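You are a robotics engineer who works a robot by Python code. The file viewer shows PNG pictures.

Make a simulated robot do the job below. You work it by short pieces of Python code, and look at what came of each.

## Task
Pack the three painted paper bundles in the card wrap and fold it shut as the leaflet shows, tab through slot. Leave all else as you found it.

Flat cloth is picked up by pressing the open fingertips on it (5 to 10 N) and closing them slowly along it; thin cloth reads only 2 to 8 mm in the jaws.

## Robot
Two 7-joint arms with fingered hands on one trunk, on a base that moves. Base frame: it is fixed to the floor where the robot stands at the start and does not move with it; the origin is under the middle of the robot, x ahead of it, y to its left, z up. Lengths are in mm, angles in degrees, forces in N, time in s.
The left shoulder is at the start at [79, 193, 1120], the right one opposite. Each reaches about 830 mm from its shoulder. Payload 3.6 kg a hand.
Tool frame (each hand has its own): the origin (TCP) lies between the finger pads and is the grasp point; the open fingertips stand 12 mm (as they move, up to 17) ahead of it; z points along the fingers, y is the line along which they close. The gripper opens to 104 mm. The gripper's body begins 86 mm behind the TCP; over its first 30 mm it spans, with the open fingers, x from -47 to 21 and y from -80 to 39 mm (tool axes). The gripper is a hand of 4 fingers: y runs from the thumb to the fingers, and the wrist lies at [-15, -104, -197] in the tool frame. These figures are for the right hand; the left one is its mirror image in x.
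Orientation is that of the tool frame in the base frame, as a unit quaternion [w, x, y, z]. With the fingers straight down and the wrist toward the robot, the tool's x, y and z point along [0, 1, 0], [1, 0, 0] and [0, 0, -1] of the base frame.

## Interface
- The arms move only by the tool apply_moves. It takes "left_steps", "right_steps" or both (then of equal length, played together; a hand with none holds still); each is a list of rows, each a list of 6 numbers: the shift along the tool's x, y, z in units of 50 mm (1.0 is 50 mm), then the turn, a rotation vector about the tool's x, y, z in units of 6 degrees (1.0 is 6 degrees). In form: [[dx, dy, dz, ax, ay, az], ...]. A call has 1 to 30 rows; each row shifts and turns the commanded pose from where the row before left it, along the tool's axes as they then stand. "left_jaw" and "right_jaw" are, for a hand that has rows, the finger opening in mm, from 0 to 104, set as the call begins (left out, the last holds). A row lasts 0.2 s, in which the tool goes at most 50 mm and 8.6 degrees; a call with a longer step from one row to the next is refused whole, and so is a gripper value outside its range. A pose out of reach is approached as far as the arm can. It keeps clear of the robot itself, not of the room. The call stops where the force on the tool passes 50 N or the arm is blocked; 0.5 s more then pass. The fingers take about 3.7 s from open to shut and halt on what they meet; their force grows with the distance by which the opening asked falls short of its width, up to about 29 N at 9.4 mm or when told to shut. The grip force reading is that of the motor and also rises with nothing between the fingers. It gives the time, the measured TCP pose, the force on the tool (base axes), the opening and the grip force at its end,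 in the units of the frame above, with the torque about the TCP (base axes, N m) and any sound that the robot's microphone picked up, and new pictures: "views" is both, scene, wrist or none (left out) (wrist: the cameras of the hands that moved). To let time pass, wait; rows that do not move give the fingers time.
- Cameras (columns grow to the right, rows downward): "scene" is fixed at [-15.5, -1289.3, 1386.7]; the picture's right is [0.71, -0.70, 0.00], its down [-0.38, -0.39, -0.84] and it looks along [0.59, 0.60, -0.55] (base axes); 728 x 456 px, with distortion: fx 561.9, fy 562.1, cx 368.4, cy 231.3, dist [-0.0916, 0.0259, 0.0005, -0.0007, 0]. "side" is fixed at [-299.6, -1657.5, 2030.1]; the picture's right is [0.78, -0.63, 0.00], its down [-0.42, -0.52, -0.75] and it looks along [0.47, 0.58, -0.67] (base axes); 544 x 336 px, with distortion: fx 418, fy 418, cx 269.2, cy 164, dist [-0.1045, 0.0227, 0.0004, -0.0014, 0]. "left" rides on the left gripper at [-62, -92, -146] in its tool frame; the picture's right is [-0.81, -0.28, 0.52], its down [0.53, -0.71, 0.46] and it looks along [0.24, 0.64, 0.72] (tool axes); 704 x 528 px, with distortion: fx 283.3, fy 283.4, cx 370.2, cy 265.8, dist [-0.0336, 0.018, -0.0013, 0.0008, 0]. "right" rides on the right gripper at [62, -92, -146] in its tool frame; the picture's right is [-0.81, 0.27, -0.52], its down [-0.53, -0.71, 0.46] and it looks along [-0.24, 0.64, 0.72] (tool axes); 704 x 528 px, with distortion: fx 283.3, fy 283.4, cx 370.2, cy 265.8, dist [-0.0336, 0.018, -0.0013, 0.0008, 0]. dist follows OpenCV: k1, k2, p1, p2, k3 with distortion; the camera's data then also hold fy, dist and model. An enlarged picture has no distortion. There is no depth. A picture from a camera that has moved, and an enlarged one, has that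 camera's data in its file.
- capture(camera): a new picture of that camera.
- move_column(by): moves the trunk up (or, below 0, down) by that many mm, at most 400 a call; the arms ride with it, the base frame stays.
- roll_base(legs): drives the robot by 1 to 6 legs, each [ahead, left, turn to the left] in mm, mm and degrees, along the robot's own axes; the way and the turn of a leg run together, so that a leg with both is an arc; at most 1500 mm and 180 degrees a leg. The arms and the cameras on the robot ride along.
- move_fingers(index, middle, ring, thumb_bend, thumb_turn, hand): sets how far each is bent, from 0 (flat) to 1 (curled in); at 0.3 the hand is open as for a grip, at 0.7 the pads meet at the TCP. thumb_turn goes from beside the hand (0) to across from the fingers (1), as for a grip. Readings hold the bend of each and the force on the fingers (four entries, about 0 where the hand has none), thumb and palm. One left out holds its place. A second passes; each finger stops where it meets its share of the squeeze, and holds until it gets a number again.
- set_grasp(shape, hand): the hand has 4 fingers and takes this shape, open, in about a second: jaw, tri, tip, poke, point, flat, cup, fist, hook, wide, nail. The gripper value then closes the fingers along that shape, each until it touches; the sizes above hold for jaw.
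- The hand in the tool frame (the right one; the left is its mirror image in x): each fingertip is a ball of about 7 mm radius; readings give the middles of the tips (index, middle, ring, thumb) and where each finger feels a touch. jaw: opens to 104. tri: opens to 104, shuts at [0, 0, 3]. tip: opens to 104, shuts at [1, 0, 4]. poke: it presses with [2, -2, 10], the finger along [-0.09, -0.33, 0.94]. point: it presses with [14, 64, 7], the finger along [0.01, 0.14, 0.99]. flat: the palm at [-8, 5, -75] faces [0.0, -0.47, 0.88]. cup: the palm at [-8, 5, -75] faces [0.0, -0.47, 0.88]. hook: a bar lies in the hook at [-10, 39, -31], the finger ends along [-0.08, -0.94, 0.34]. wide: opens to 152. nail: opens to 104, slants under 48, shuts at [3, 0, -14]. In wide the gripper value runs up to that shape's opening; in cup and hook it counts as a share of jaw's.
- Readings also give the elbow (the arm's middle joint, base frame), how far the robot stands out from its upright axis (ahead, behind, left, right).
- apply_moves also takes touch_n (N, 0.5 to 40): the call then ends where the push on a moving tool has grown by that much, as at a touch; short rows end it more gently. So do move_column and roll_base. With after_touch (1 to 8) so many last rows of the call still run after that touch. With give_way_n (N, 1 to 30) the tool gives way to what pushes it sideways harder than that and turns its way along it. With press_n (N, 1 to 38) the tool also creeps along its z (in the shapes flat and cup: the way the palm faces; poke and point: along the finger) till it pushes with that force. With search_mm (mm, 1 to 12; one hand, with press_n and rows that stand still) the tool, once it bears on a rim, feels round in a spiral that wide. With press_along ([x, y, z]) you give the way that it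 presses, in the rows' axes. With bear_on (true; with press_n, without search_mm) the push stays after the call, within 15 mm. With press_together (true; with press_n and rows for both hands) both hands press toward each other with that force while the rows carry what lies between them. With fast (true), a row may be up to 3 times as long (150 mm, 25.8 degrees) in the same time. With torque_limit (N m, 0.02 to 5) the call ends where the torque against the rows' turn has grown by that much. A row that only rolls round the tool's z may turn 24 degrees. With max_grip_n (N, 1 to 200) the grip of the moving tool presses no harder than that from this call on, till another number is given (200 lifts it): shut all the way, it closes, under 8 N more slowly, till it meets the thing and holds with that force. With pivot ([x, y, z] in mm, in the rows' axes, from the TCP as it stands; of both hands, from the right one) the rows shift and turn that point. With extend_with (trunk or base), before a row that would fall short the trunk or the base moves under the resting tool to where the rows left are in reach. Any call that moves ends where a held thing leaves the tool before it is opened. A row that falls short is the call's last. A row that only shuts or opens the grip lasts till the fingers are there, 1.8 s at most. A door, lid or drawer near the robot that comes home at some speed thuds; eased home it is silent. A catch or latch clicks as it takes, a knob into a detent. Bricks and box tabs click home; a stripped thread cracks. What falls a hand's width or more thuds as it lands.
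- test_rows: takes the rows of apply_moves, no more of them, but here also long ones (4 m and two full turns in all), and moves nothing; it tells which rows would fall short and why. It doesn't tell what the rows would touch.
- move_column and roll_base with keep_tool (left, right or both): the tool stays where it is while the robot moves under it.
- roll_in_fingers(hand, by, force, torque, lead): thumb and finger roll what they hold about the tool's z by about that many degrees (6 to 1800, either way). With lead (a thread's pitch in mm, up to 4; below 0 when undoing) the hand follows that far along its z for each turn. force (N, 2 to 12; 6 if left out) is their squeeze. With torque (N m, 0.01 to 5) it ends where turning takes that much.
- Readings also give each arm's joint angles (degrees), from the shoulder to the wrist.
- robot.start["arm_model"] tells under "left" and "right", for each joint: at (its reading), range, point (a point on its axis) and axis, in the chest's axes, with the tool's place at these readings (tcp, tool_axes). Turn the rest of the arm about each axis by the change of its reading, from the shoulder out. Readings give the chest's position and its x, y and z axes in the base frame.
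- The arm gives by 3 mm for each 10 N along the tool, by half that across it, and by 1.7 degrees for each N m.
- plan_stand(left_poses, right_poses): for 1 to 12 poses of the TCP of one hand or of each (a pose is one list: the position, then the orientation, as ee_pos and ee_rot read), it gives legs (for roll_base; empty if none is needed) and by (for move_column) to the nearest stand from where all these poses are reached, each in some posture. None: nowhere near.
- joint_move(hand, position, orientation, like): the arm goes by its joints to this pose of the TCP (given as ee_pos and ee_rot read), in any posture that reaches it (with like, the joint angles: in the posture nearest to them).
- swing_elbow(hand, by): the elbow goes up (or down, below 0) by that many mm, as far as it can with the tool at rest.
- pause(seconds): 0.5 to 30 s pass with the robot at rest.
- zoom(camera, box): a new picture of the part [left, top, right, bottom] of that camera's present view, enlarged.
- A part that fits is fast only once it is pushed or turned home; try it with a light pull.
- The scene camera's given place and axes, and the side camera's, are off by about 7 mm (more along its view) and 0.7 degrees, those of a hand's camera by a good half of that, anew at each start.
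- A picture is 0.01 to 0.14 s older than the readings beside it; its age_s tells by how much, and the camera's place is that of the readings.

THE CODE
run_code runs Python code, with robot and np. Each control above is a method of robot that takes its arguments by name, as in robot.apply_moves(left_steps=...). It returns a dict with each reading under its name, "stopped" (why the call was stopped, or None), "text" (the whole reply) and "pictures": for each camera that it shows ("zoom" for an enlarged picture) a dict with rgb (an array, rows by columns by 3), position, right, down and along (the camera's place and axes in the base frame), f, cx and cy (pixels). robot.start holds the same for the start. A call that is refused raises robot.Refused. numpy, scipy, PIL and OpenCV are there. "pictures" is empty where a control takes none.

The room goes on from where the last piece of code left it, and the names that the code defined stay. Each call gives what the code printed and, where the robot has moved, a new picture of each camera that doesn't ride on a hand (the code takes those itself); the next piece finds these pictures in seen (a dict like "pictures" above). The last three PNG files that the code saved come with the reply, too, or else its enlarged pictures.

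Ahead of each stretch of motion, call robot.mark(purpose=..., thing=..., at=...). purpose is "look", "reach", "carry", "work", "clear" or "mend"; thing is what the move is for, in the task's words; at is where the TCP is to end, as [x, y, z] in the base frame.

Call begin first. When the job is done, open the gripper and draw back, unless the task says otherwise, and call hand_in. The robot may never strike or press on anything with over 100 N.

Request:
begin()

```text
The code runs in /workdir/runs/start0.
time_s: 0.0
left_ee_pos: [477.4, -91.2, 988.3]
left_ee_rot: [0.001, 0.707, 0.707, 0.0]
left_contact_force: [-0.5, -0.2, 0.0]
left_ft_torque: [0.0, -0.01, -0.05]
left_grip_width: 103.8
left_grasp_force: 0.2
left_shape: jaw
left_bend: [0.3, 0.3, 0.3, 0.3, 0.97]
left_finger forces: [0.0, 0.0, 0.0, 0.1, 0.1, 0.0]
left_fingertips: [[-5.9, 57.7, 3.0], [11.6, 58.8, 4.0], [28.2, 59.6, 0.2], [0.0, -58.9, 2.7]]
left_joint angles: [109.9, 4.1, -66.7, 107.4, 44.1, -115.2, 81.9]
left_elbow: [387.2, 187.8, 1065.2]
right_ee_pos: [308.8, -470.6, 959.0]
right_ee_rot: [0.001, 0.707, 0.707, 0.001]
right_contact_force: [0.5, -0.4, 0.4]
right_ft_torque: [0.02, 0.02, -0.01]
right_grip_width: 103.7
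right_grasp_force: 0.0
right_shape: jaw
right_bend: [0.3, 0.3, 0.3, 0.3, 0.97]
right_finger forces: [0.0, 0.0, 0.1, 0.0, 0.0, 0.0]
right_fingertips: [[6.4, 57.8, 2.8], [-10.9, 59.1, 3.9], [-28.1, 59.2, 0.1], [0.1, -59.4, 1.9]]
right_joint angles: [47.7, 146.7, -61.8, 127.1, 16.2, 14.9, 97.7]
right_elbow: [22.9, -384.2, 1359.8]
trunk travel left (down, up): [-352.0, 184.0]
robot x, y, heading: [-0.7, 1.0, 0.0]
stands out: [552.0, 273.0, 260.0, 540.0]
chest position: [61.9, -0.9, 1130.6]
chest axes: [[0.8526, 0.0, -0.5225], [0.0, 1.0, 0.0], [0.5225, 0.0, 0.8526]]
at 0 s; pictures: scene, side
```

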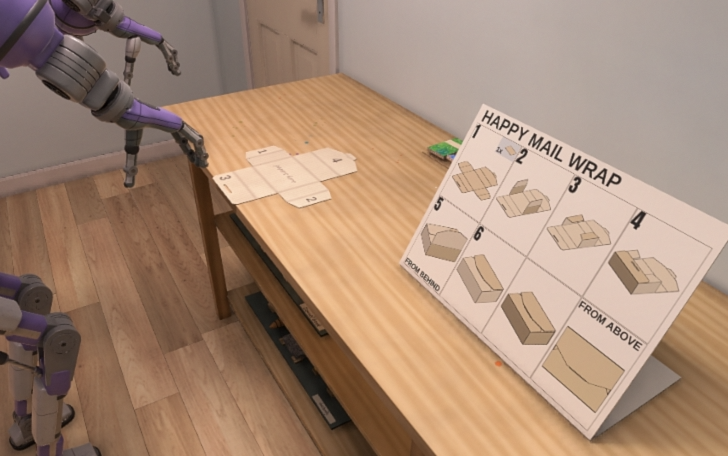

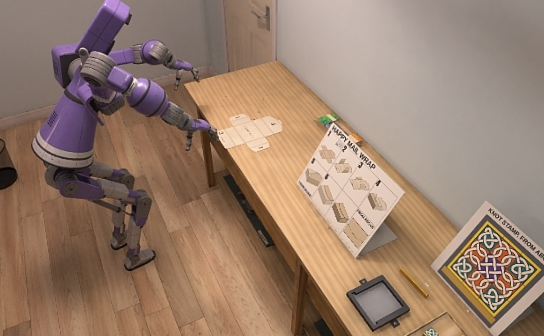

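```python
from PIL import Image
def sv(p,n):
    Image.fromarray(p['rgb']).save(n)
r=robot.zoom(camera='scene',box=[400,95,728,300]); sv(r['pictures']['zoom'],'a.png'); print(r['pictures']['zoom']['rgb'].shape)
r=robot.zoom(camera='scene',box=[390,200,700,445]); sv(r['pictures']['zoom'],'b.png')
r=robot.zoom(camera='scene',box=[200,125,370,225]); sv(r['pictures']['zoom'],'c.png')
print(r['text']); print({k:v for k,v in r['pictures']['zoom'].items() if k!='rgb'})
print(robot.start.keys())
```

```text
(453, 728, 3)
4.24 times; it has an f, cx and cy of its own
{'position': array([  -15.5, -1289.3,  1386.7]), 'right': array([ 0.7138, -0.7003,  0.    ]), 'down': array([-0.3846, -0.392 , -0.8357]), 'along': array([ 0.5853,  0.5965, -0.5492]), 'f': 2379.9, 'cx': 721.0, 'cy': 467.5, 'age_s': 0.028}
dict_keys(['stopped', 'text', 'time_s', 'left_ee_pos', 'left_ee_rot', 'left_contact_force', 'left_ft_torque', 'left_grip_width', 'left_grasp_force', 'left_shape', 'left_bend', 'left_finger forces', 'left_fingertips', 'left_joint angles', 'left_elbow', 'right_ee_pos', 'right_ee_rot', 'right_contact_force', 'right_ft_torque', 'right_grip_width', 'right_grasp_force', 'right_shape', 'right_bend', 'right_finger forces', 'right_fingertips', 'right_joint angles', 'right_elbow', 'trunk travel left (down, up)', 'robot x, y, heading', 'stands out', 'chest position', 'chest axes', 'pictures', 'arm_model'])
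at 0 s; pictures: a.png, b.png, c.png
```

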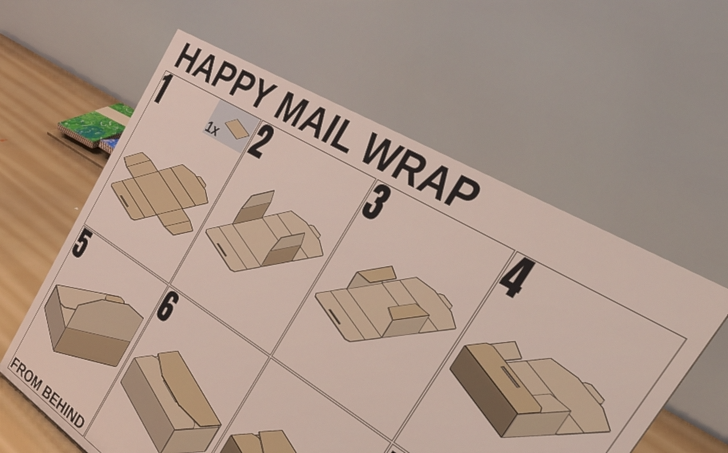

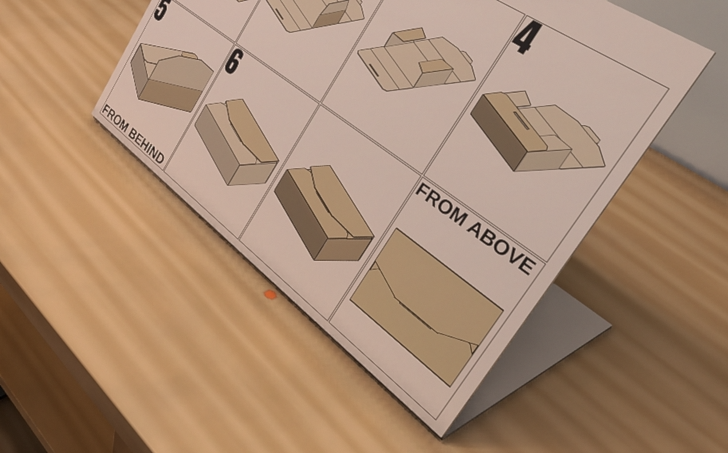

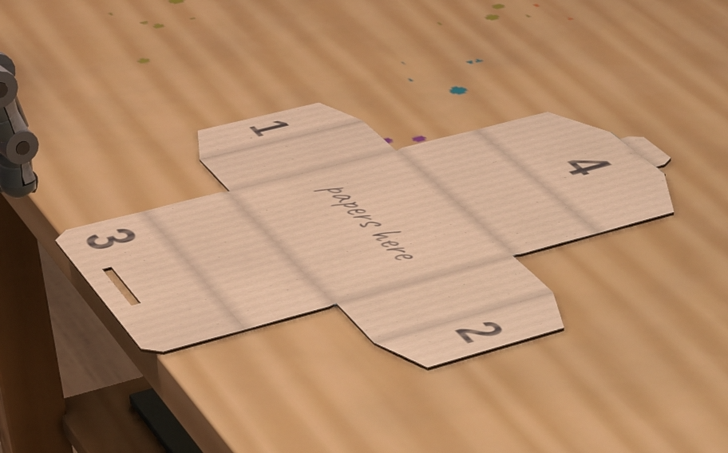

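```python
def Z(cam,box,n=None):
    p=robot.zoom(camera=cam,box=box)['pictures']['zoom']
    if n: sv(p,n)
    return p
Z('scene',[440,130,565,230],'a.png');Z('scene',[540,200,690,305],'b.png');Z('scene',[410,210,570,355],'c.png');
```

```text
at 0 s; pictures: a.png, b.png, c.png
```

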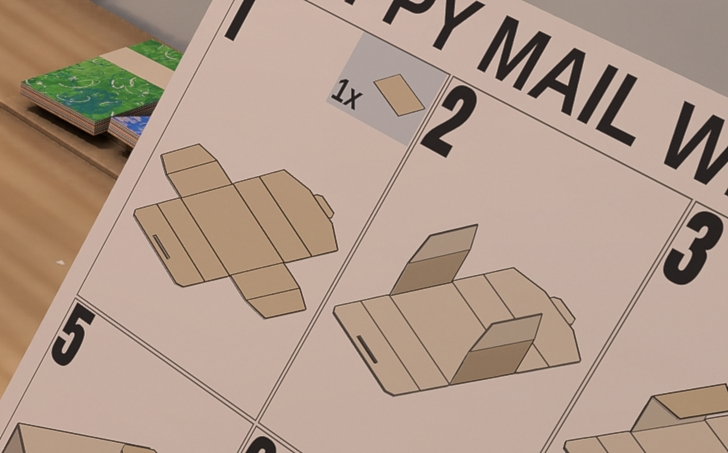

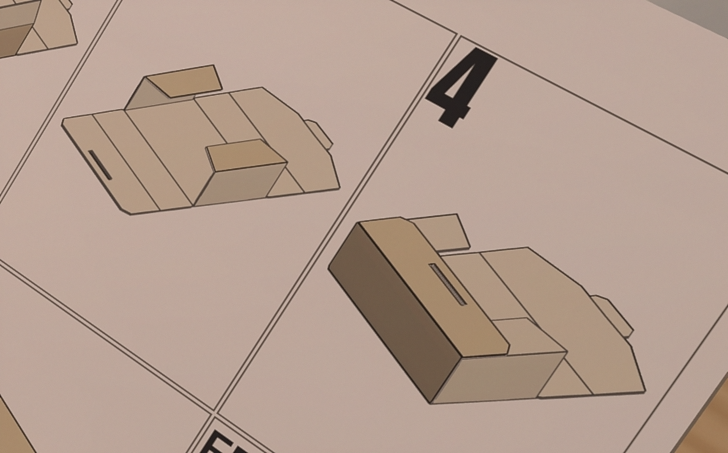

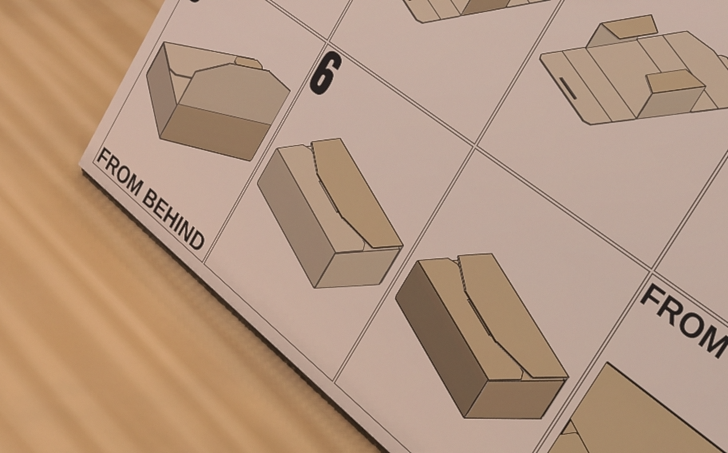

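```python
def C(cam,n=None):
    p=robot.capture(camera=cam)['pictures'][cam]
    if n: sv(p,n)
    return p
L0=C('left','a.png');R0=C('right','b.png');Z('side',[300,100,390,160],'c.png');
print({k:v for k,v in L0.items() if k!='rgb'})
print(robot.start['arm_model'])
```

```text
{'position': array([ 383.9, -154.5, 1135.1]), 'right': array([-0.2753, -0.8096, -0.5184]), 'down': array([-0.7138,  0.5334, -0.4539]), 'along': array([ 0.6441,  0.245 , -0.7247]), 'f': 283.3, 'cx': 370.2, 'cy': 265.8, 'fy': 283.4, 'dist': array([-0.0336,  0.018 , -0.0013,  0.0008,  0.    ]), 'model': 'radial', 'age_s': 0.024}
{'left': {'at': [109.93, 4.15, -66.74, 107.38, 44.06, -115.17, 81.91], 'range': [[-66.0, 170.0], [-23.0, 147.0], [-147.0, 147.0], [2.0, 144.0], [-164.0, 164.0], [-115.0, 115.0], [-172.0, 172.0]], 'point': [[20.0, 124.6, 0.0], [20.0, 192.6, 0.0], [107.8, 199.4, 31.8], [310.4, 188.5, 117.6], [303.7, 99.9, 155.8], [235.4, -75.6, 209.5], [286.6, -75.6, 189.3]], 'axis': [[0.0, -1.0, 0.0], [-0.3409, 0.0, 0.9401], [-0.9376, -0.0724, -0.34], [0.3401, -0.3939, -0.8539], [0.3489, 0.8961, -0.2743], [-0.3628, -0.1407, -0.9212], [-0.9304, -0.0001, 0.3665]], 'slides': [False, False, False, False, False, False, False], 'tcp': [427.5, -90.6, 95.9], 'tool_axes': [[-0.0001, 1.0, -0.0001], [0.8526, 0.0001, 0.5225], [0.5225, 0.0, -0.8526]]}, 'right': {'at': [47.68, 146.67, -61.81, 127.11, 16.23, 14.95, 97.66], 'range': [[-66.0, 170.0], [-23.0, 147.0], [-147.0, 147.0], [2.0, 144.0], [-164.0, 164.0], [-115.0, 115.0], [-172.0, 172.0]], 'point': [[20.0, -124.6, 0.0], [20.0, -192.6, 0.0], [-37.8, -244.0, 52.7], [-153.0, -385.5, 176.2], [-71.5, -434.8, 160.1], [107.1, -484.9, 97.3], [158.3, -484.9, 77.2]], 'axis': [[0.0, -1.0, 0.0], [-0.6733, 0.0, -0.7394], [-0.6178, -0.5494, 0.5626], [0.4015, 0.3947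, 0.8264], [0.9119, -0.2558, -0.3209], [0.3618, 0.1323, 0.9228], [0.931, -0.0001, -0.365]], 'slides': [False, False, False, False, False, False, False], 'tcp': [299.4, -469.9, -16.0], 'tool_axes': [[0.0005, 1.0, 0.0008], [0.8518, -0.0008, 0.5238], [0.5238, 0.0005, -0.8518]]}}
at 0 s; pictures: a.png, b.png, c.png
```

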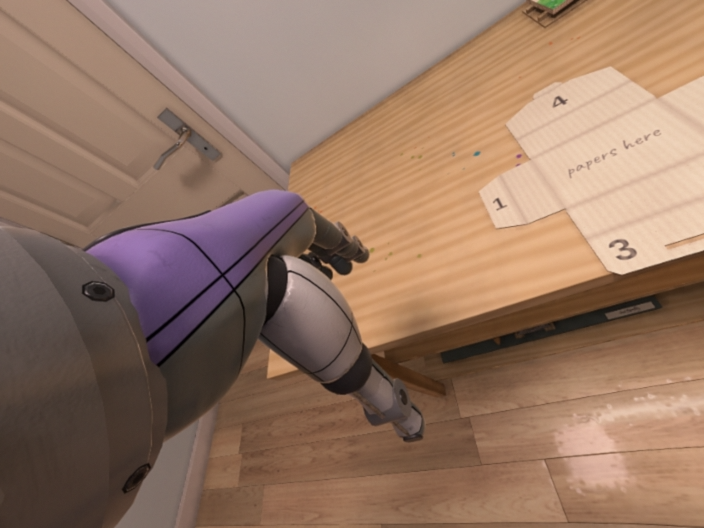

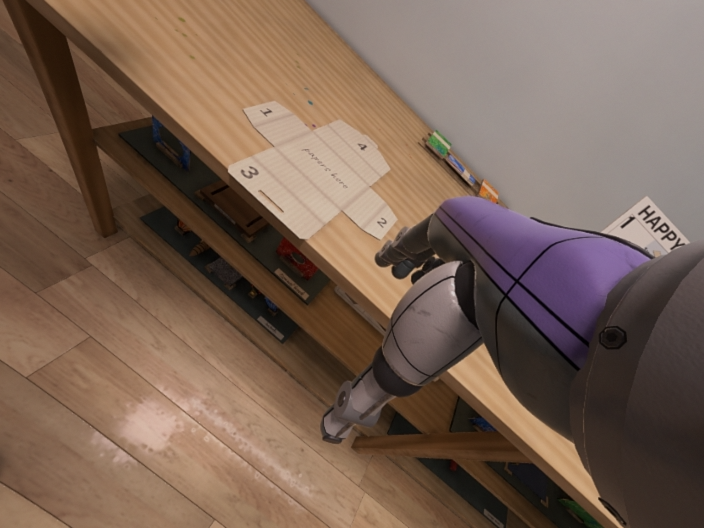

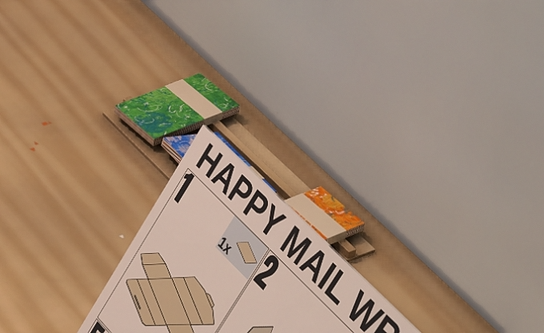

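```python
Rz1=Z('right',[410,120,520,215],'a.png');Rz2=Z('right',[215,90,415,250],'b.png');Lz1=Z('left',[464,50,704,290],'c.png');
for p in (Rz1,Rz2,Lz1): print(p['rgb'].shape,{k:v for k,v in p.items() if k!='rgb'})
```

```text
(525, 704, 3) {'position': array([ 216. , -407.5, 1106. ]), 'right': array([ 0.2747, -0.8103,  0.5176]), 'down': array([-0.7121, -0.5332, -0.4568]), 'along': array([ 0.6461, -0.243 , -0.7235]), 'f': 1542.8, 'cx': -168.5, 'cy': 801.3, 'age_s': 0.03}
(525, 704, 3) {'position': array([ 216. , -407.5, 1106. ]), 'right': array([ 0.2747, -0.8103,  0.5176]), 'down': array([-0.7121, -0.5332, -0.4568]), 'along': array([ 0.6461, -0.243 , -0.7235]), 'f': 916.6, 'cx': 534.0, 'cy': 575.9, 'age_s': 0.03}
(525, 704, 3) {'position': array([ 383.9, -154.5, 1135.1]), 'right': array([-0.2753, -0.8096, -0.5184]), 'down': array([-0.7138,  0.5334, -0.4539]), 'along': array([ 0.6441,  0.245 , -0.7247]), 'f': 611.6, 'cx': -104.0, 'cy': 470.9, 'age_s': 0.024}
at 0 s; pictures: a.png, b.png, c.png
```

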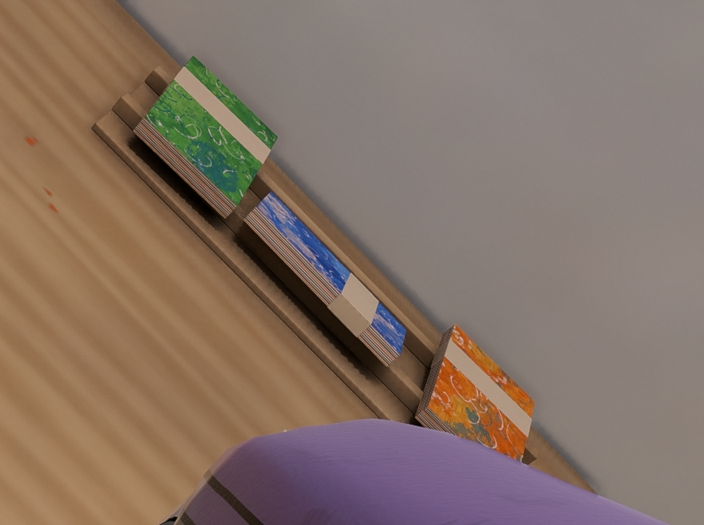

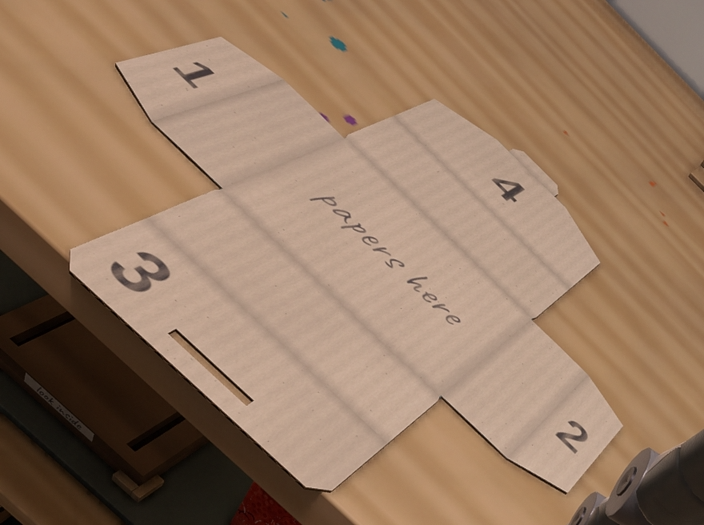

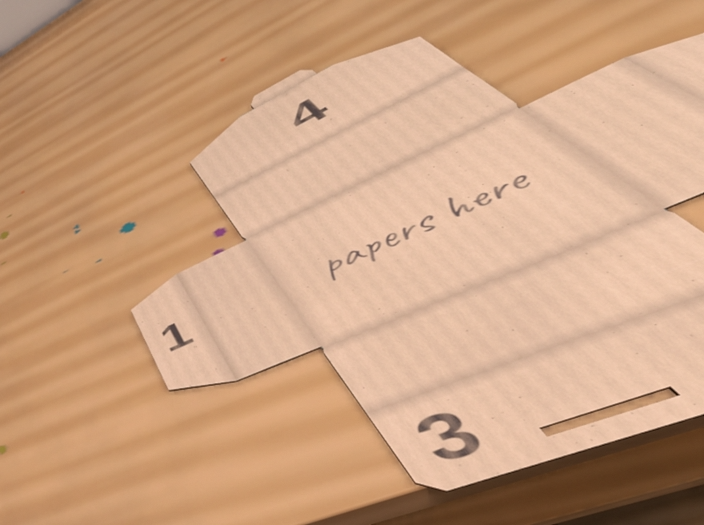

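```python
Sz=Z('scene',[200,125,370,225])
def ray(p,uv):
    u,v=uv
    if 'dist' in p:
        import cv2
        K=np.array([[p['f'],0,p['cx']],[0,p.get('fy',p['f']),p['cy']],[0,0,1]])
        x,y=cv2.undistortPoints(np.array([[[u,v]]],float),K,np.array(p['dist']))[0,0]
    else:
        x=(u-p['cx'])/p['f'];y=(v-p['cy'])/p['f']
    d=np.array(p['right'])*x+np.array(p['down'])*y+np.array(p['along'])
    return np.array(p['position'],float),d/np.linalg.norm(d)
def tri(*obs):
    A=np.zeros((3,3));b=np.zeros(3)
    rs=[ray(p,uv) for p,uv in obs]
    for o,d in rs:
        M=np.eye(3)-np.outer(d,d);A+=M;b+=M@o
    X=np.linalg.solve(A,b)
    return X.round(1),[round(float(np.linalg.norm(np.cross(X-o,d))),1) for o,d in rs]
def onz(p,uv,z):
    o,d=ray(p,uv);return (o+d*(z-o[2])/d[2]).round(1)
def proj(p,X):
    X=np.atleast_2d(np.array(X,float))-p['position']
    x=X@p['right']/(X@p['along']);y=X@p['down']/(X@p['along'])
    if 'dist' in p:
        k1,k2,p1,p2,k3=p['dist'];r2=x*x+y*y;s=1+k1*r2+k2*r2*r2+k3*r2**3
        x,y=x*s+2*p1*x*y+p2*(r2+2*x*x),y*s+p1*(r2+2*y*y)+2*p2*x*y
    return np.stack([p['cx']+p['f']*x,p['cy']+p.get('fy',p['f'])*y],1)
F={'A':[(229,190),(221,188),(323,348)],'B':[(397,150),(346,138),(245,239)],'C':[(515,255),(533,318),(518,107)],'D':[(337,305),(441,397),(666,209)],
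'1a':[(198,130),(116,63),(168,390)],'1b':[(320,103),(221,37),(132,311)],'4l':[(548,112),(435,99),(191,162)],'4r':[(674,212),(599,263),(420,37)],
'slotL':[(103,269),(168,333),(546,436)],'slotR':[(141,302),(254,402),(672,387)],'dot':[(458,90),(338,44),(128,227)]}
for k,(s,r_,l) in F.items():
    print(k,tri((Sz,s),(Rz2,r_),(Lz1,l)),tri((Rz2,r_),(Lz1,l)))
```

```text
A (array([ 584.7, -296.5,  809.2]), [11.5, 6.5, 5.1]) (array([ 581.9, -296.6,  803.5]), [0.4, 0.4])
B (array([ 682.2, -318.3,  807.2]), [10.4, 6.5, 4.1]) (array([ 681.3, -318.9,  801. ]), [0.8, 0.8])
C (array([ 651. , -454.8,  807.6]), [9.3, 6.3, 3.1]) (array([ 648.4, -455.2,  803.5]), [1.7, 1.7])
D (array([ 554.2, -433. ,  808.2]), [9.8, 6.7, 3.2]) (array([ 551.1, -433.3,  804.1]), [1.7, 1.7])
1a (array([ 614.8, -223.9,  808.9]), [11.7, 6.7, 5.4]) (array([ 613.5, -223.7,  801.5]), [0.1, 0.1])
1b (array([ 686.6, -240.1,  807.1]), [11.8, 6.1, 5.9]) (array([ 683.8, -240.2,  801.6]), [0.1, 0.1])
4l (array([ 774.5, -338.8,  806.6]), [10.4, 6.3, 4.2]) (array([ 772.4, -339.2,  801.6]), [1.0, 1.0])
4r (array([ 742.5, -476.2,  806.4]), [9.3, 7.0, 2.6]) (array([ 740. , -476.5,  802.5]), [2.4, 2.4])
slotL (array([ 489.8, -324.5,  810.4]), [10.4, 6.7, 4.1]) (array([ 487.2, -325. ,  804.2]), [0.7, 0.7])
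slotR (array([ 484.2, -367.1,  810.7]), [10.6, 6.9, 3.9]) (array([ 481.4, -367.8,  804.6]), [0.9, 0.9])
dot (array([ 758. , -278.2,  805.2]), [10.9, 6.5, 4.5]) (array([ 756.5, -278.5,  799.5]), [0.8, 0.8])
at 0 s; pictures: 014_zoom.png
```

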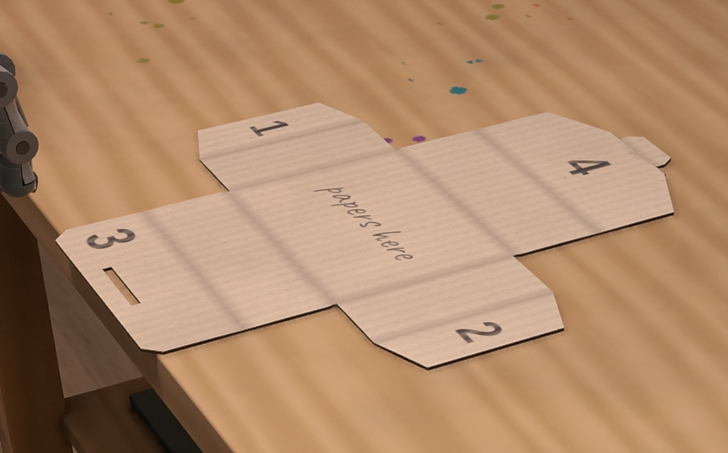

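```python
import cv2
def rect(p,c,ang,z,ur,vr,s=3,grid=20,name=None):
    # plan view: up = +u, left = +v
    a=np.radians(ang);U=np.array([np.cos(a),np.sin(a),0]);V=np.array([-np.sin(a),np.cos(a),0])
    us=np.arange(ur[1],ur[0],-1/s);vs=np.arange(vr[1],vr[0],-1/s)
    P=np.array([c[0],c[1],z])+us[:,None,None]*U+vs[None,:,None]*V
    m=proj(p,P.reshape(-1,3)).reshape(len(us),len(vs),2).astype(np.float32)
    im=cv2.remap(p['rgb'],m[...,0],m[...,1],cv2.INTER_CUBIC)
    if grid:
        ov=im.copy()
        for u in range(int(np.ceil(ur[0]/grid))*grid,ur[1]+1,grid):
            y=int((ur[1]-u)*s);cv2.line(ov,(0,y),(im.shape[1],y),(0,0,255),1);cv2.putText(im,str(u),(0,y),0,0.4,(0,0,255),1);cv2.putText(ov,str(u),(0,y),0,0.4,(0,0,255),1)
        for v in range(int(np.ceil(vr[0]/grid))*grid,vr[1]+1,grid):
            x=int((vr[1]-v)*s);cv2.line(ov,(x,0),(x,im.shape[0]),(0,0,255),1);cv2.putText(im,str(v),(x,10),0,0.4,(0,0,255),1);cv2.putText(ov,str(v),(x,10),0,0.4,(0,0,255),1)
        im=cv2.addWeighted(im,0.8,ov,0.2,0)
    if name: Image.fromarray(im).save(name)
    return im
Wc=np.array([615.7,-376]);Wa=-12.8
rect(Rz2,Wc,Wa,803,(-150,190),(-170,170),name='a.png');rect(Lz1,Wc,Wa,803,(-150,190),(-170,170),name='b.png');rect(Sz,Wc,Wa,823,(-160,180),(-170,170),name='c.png');
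```

```text
at 0 s; pictures: a.png, b.png, c.png
```

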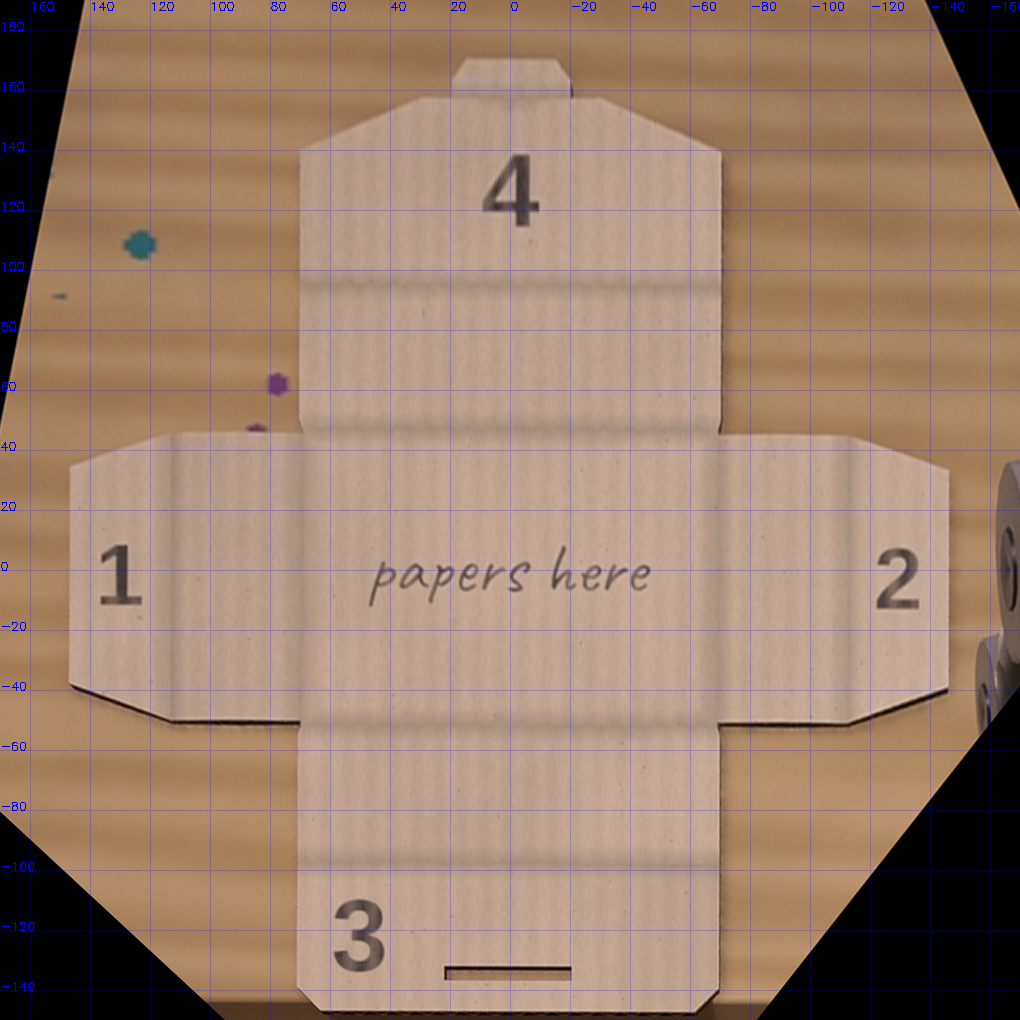

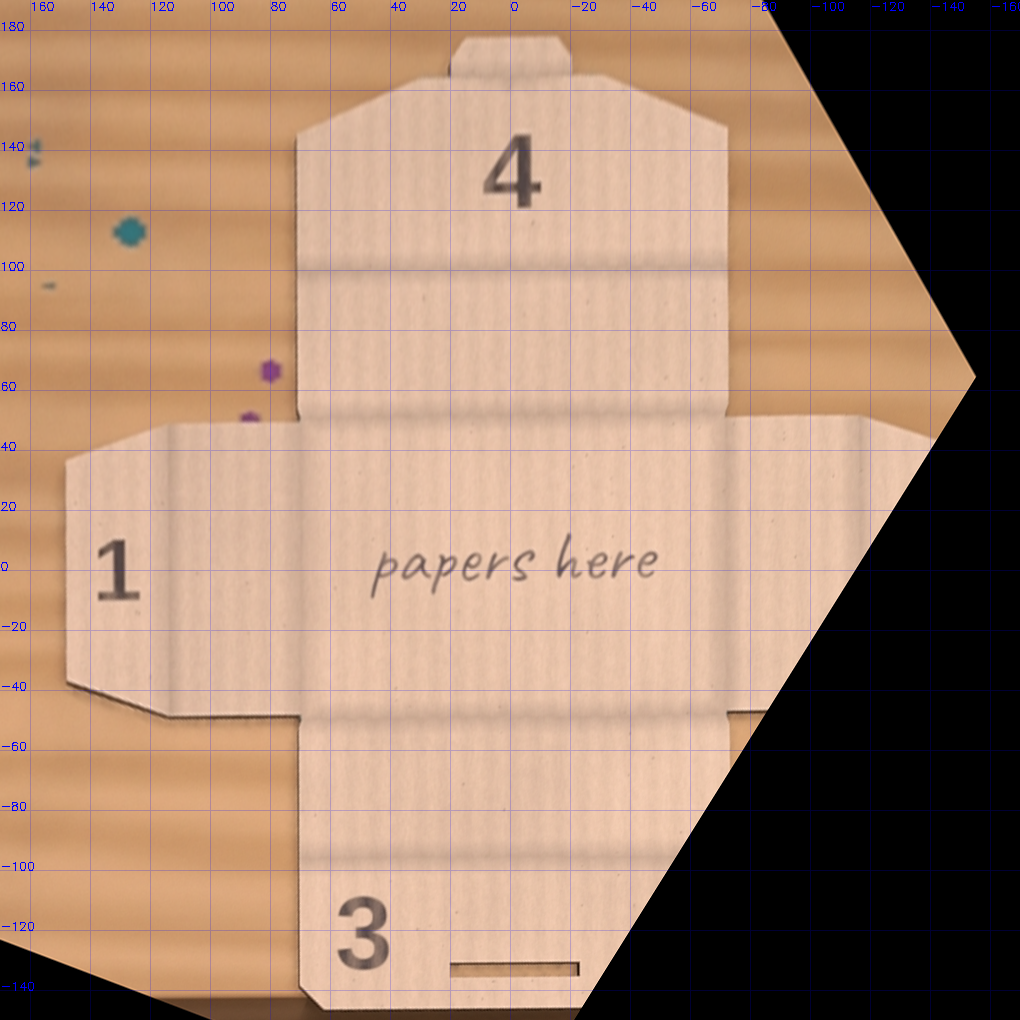

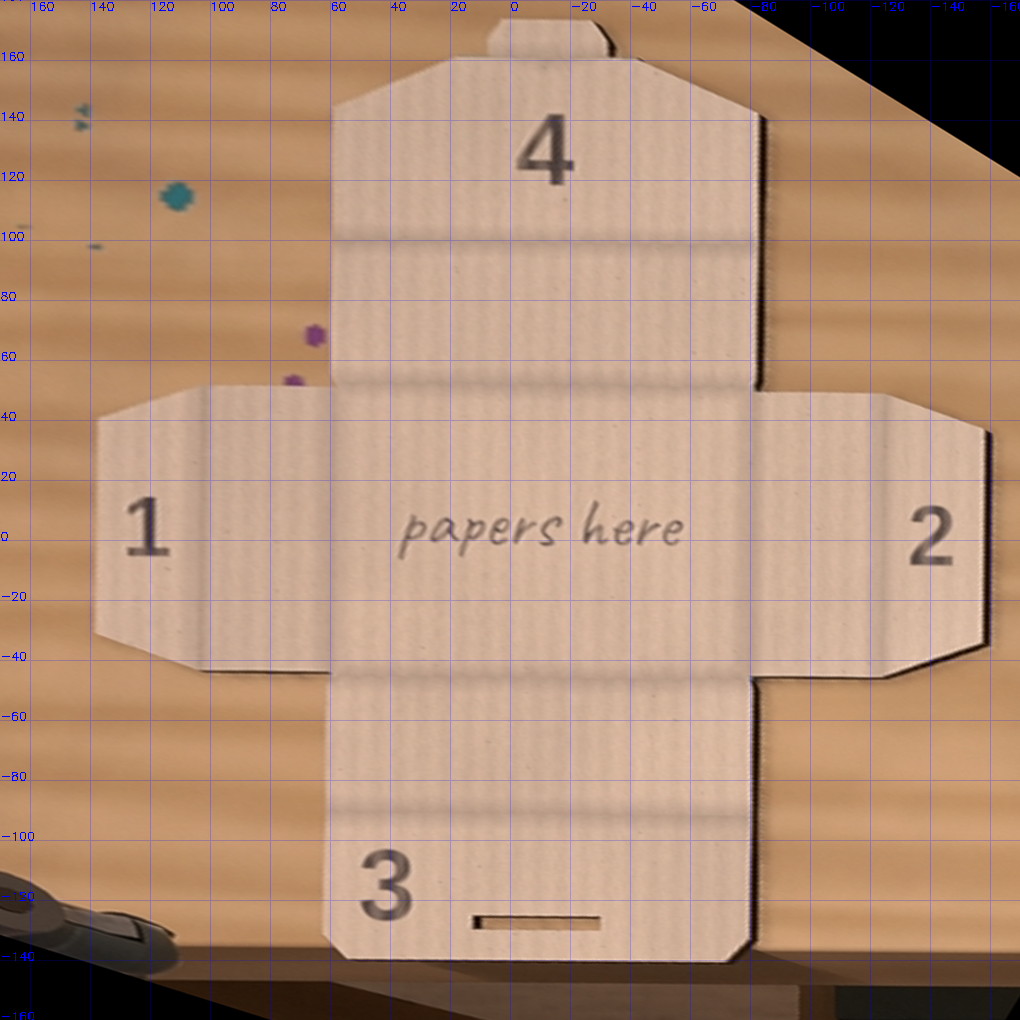

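```python
Z('scene',[290,135,370,185],'a.png');Z('scene',[270,170,350,220],'b.png');Z('right',[232,90,312,150],'c.png');
```

```text
at 0 s; pictures: a.png, b.png, c.png
```

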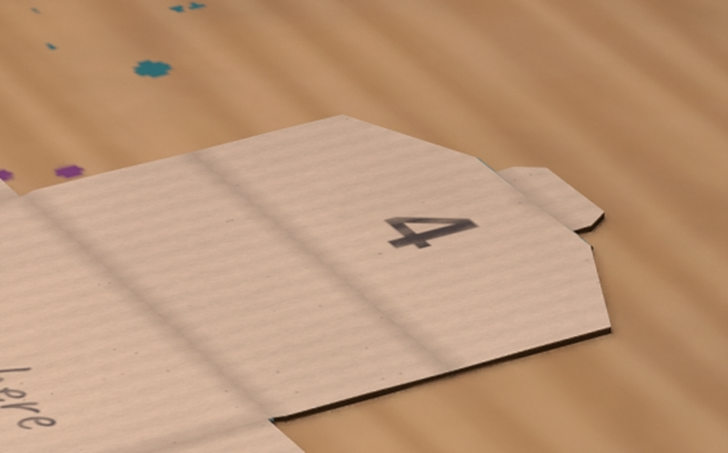

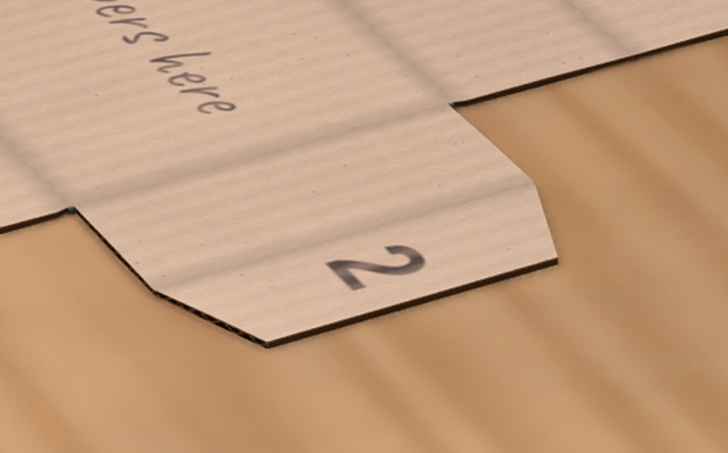

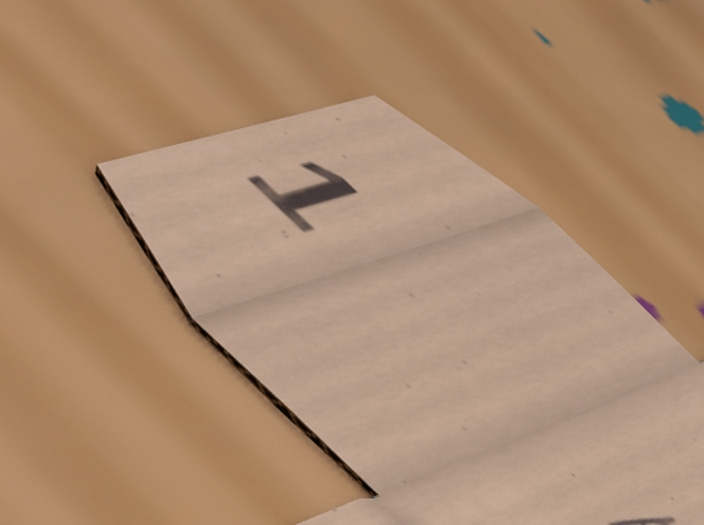

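```python
Z('scene',[405,215,485,268],'a.png');Z('scene',[440,248,530,308],'b.png');Z('scene',[490,285,630,415],'c.png');
```

```text
at 0 s; pictures: a.png, b.png, c.png
```

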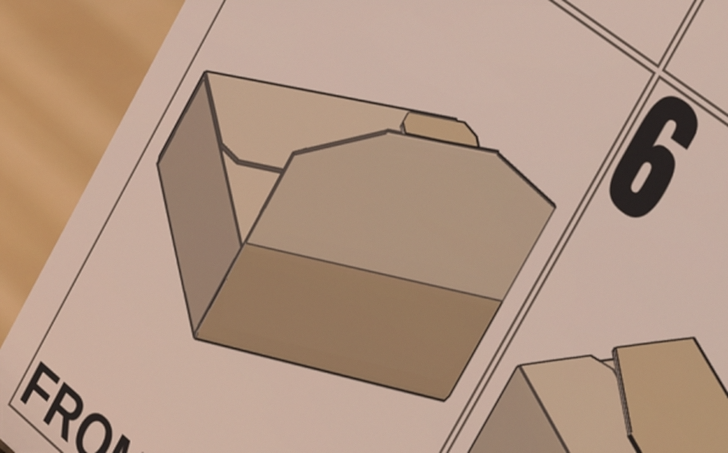

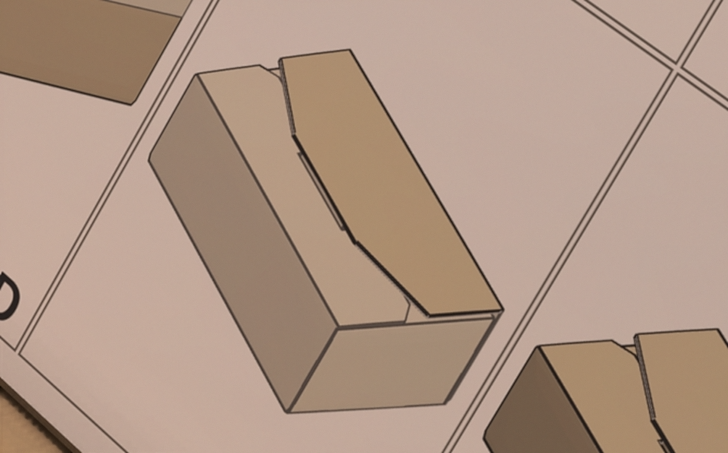

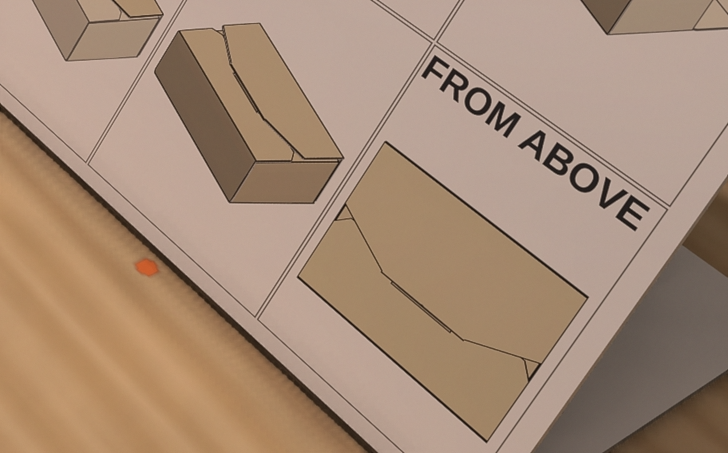

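```python
Z('right',[365,215,455,290],'a.png');Z('scene',[110,110,230,195],'b.png');Z('scene',[110,20,200,90],'c.png');
```

```text
at 0 s; pictures: a.png, b.png, c.png
```

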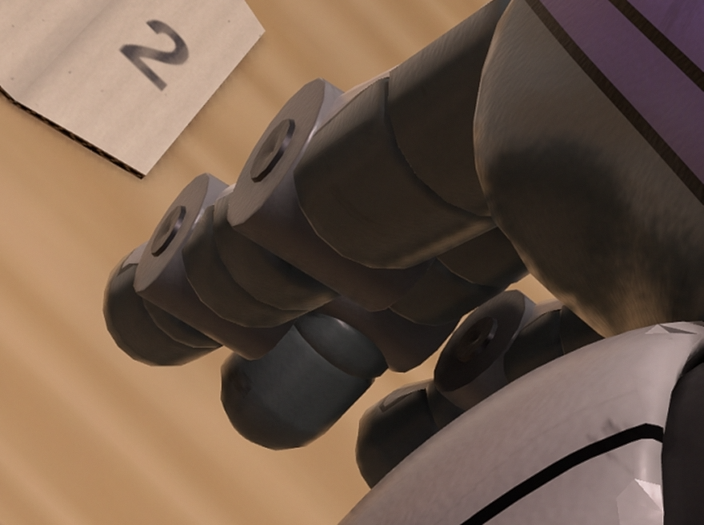

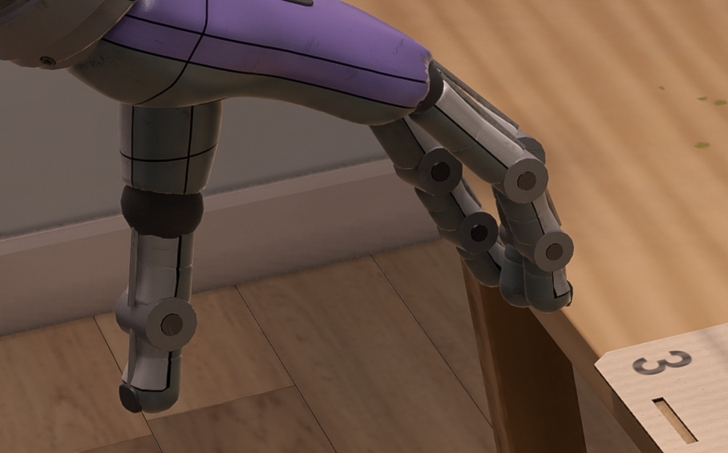

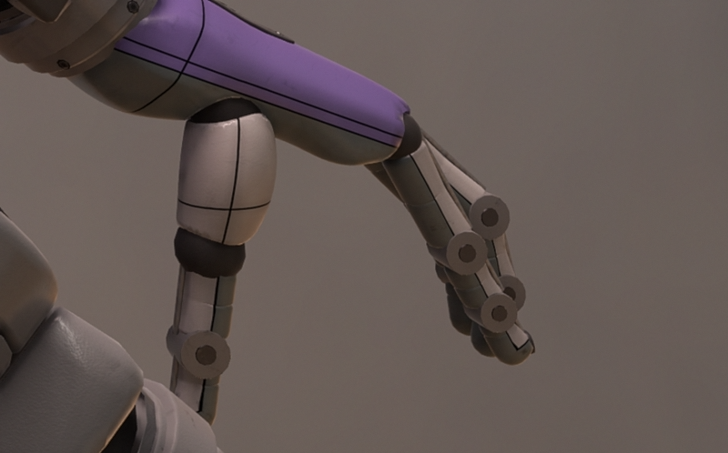

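```python
Z('scene',[185,148,215,172],'a.png');Z('scene',[118,168,148,192],'b.png');Z('left',[380,390,440,450],'c.png');
```

```text
at 0 s; pictures: a.png, b.png, c.png
```

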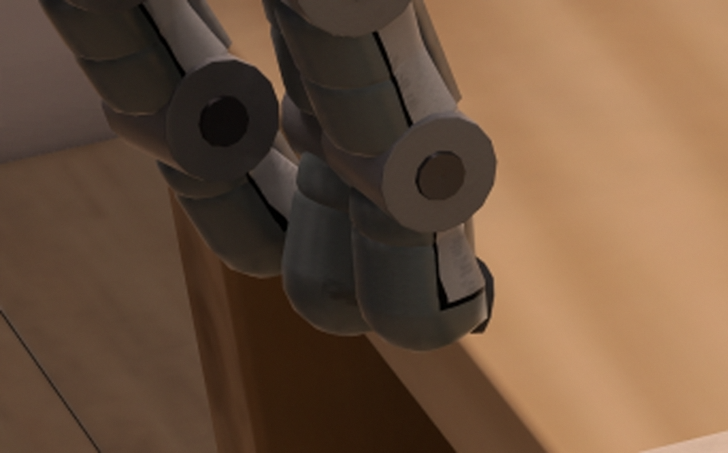

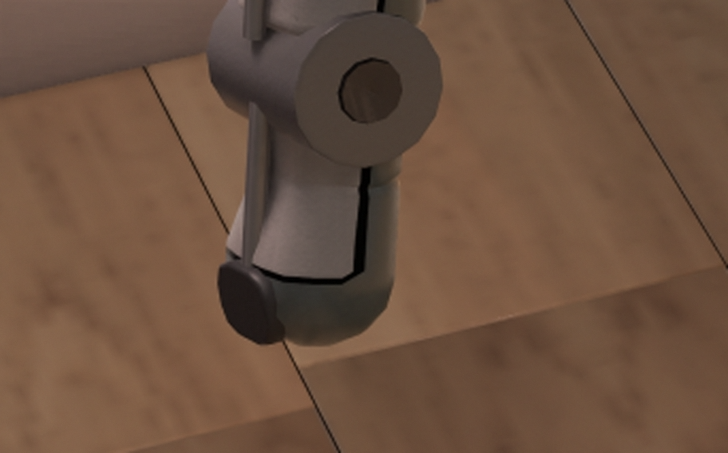

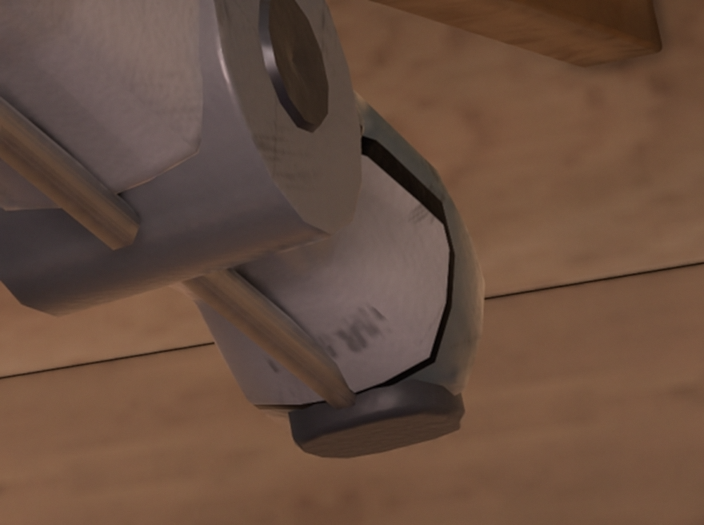

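```python
Dz1=Z('side',[205,105,295,160],'a.png');Dz2=Z('side',[305,105,375,150],'b.png');Sz2=Z('scene',[415,125,485,170],'c.png');
```

```text
at 0 s; pictures: a.png, b.png, c.png
```

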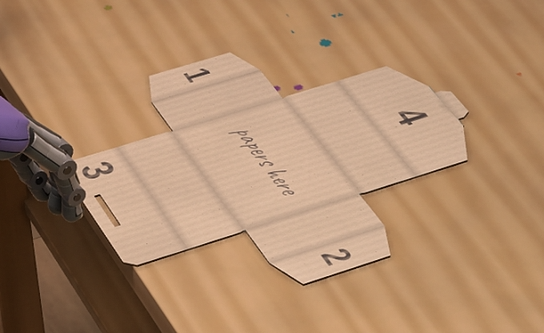

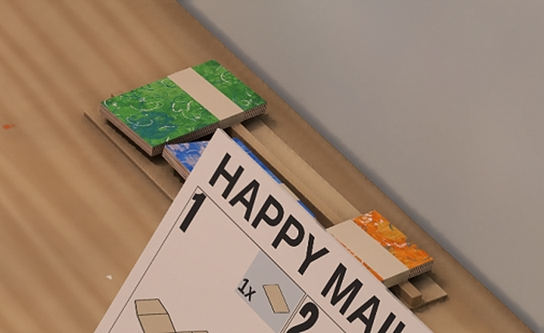

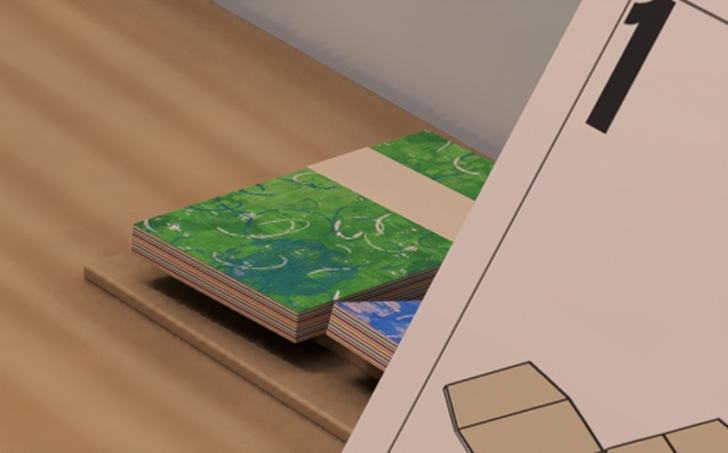

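```python
Lz2=Z('left',[510,0,600,50],'a.png');Z('side',[20,0,300,290],'b.png');Z('scene',[0,150,400,456],'c.png');
```

```text
at 0 s; pictures: a.png, b.png, c.png
```

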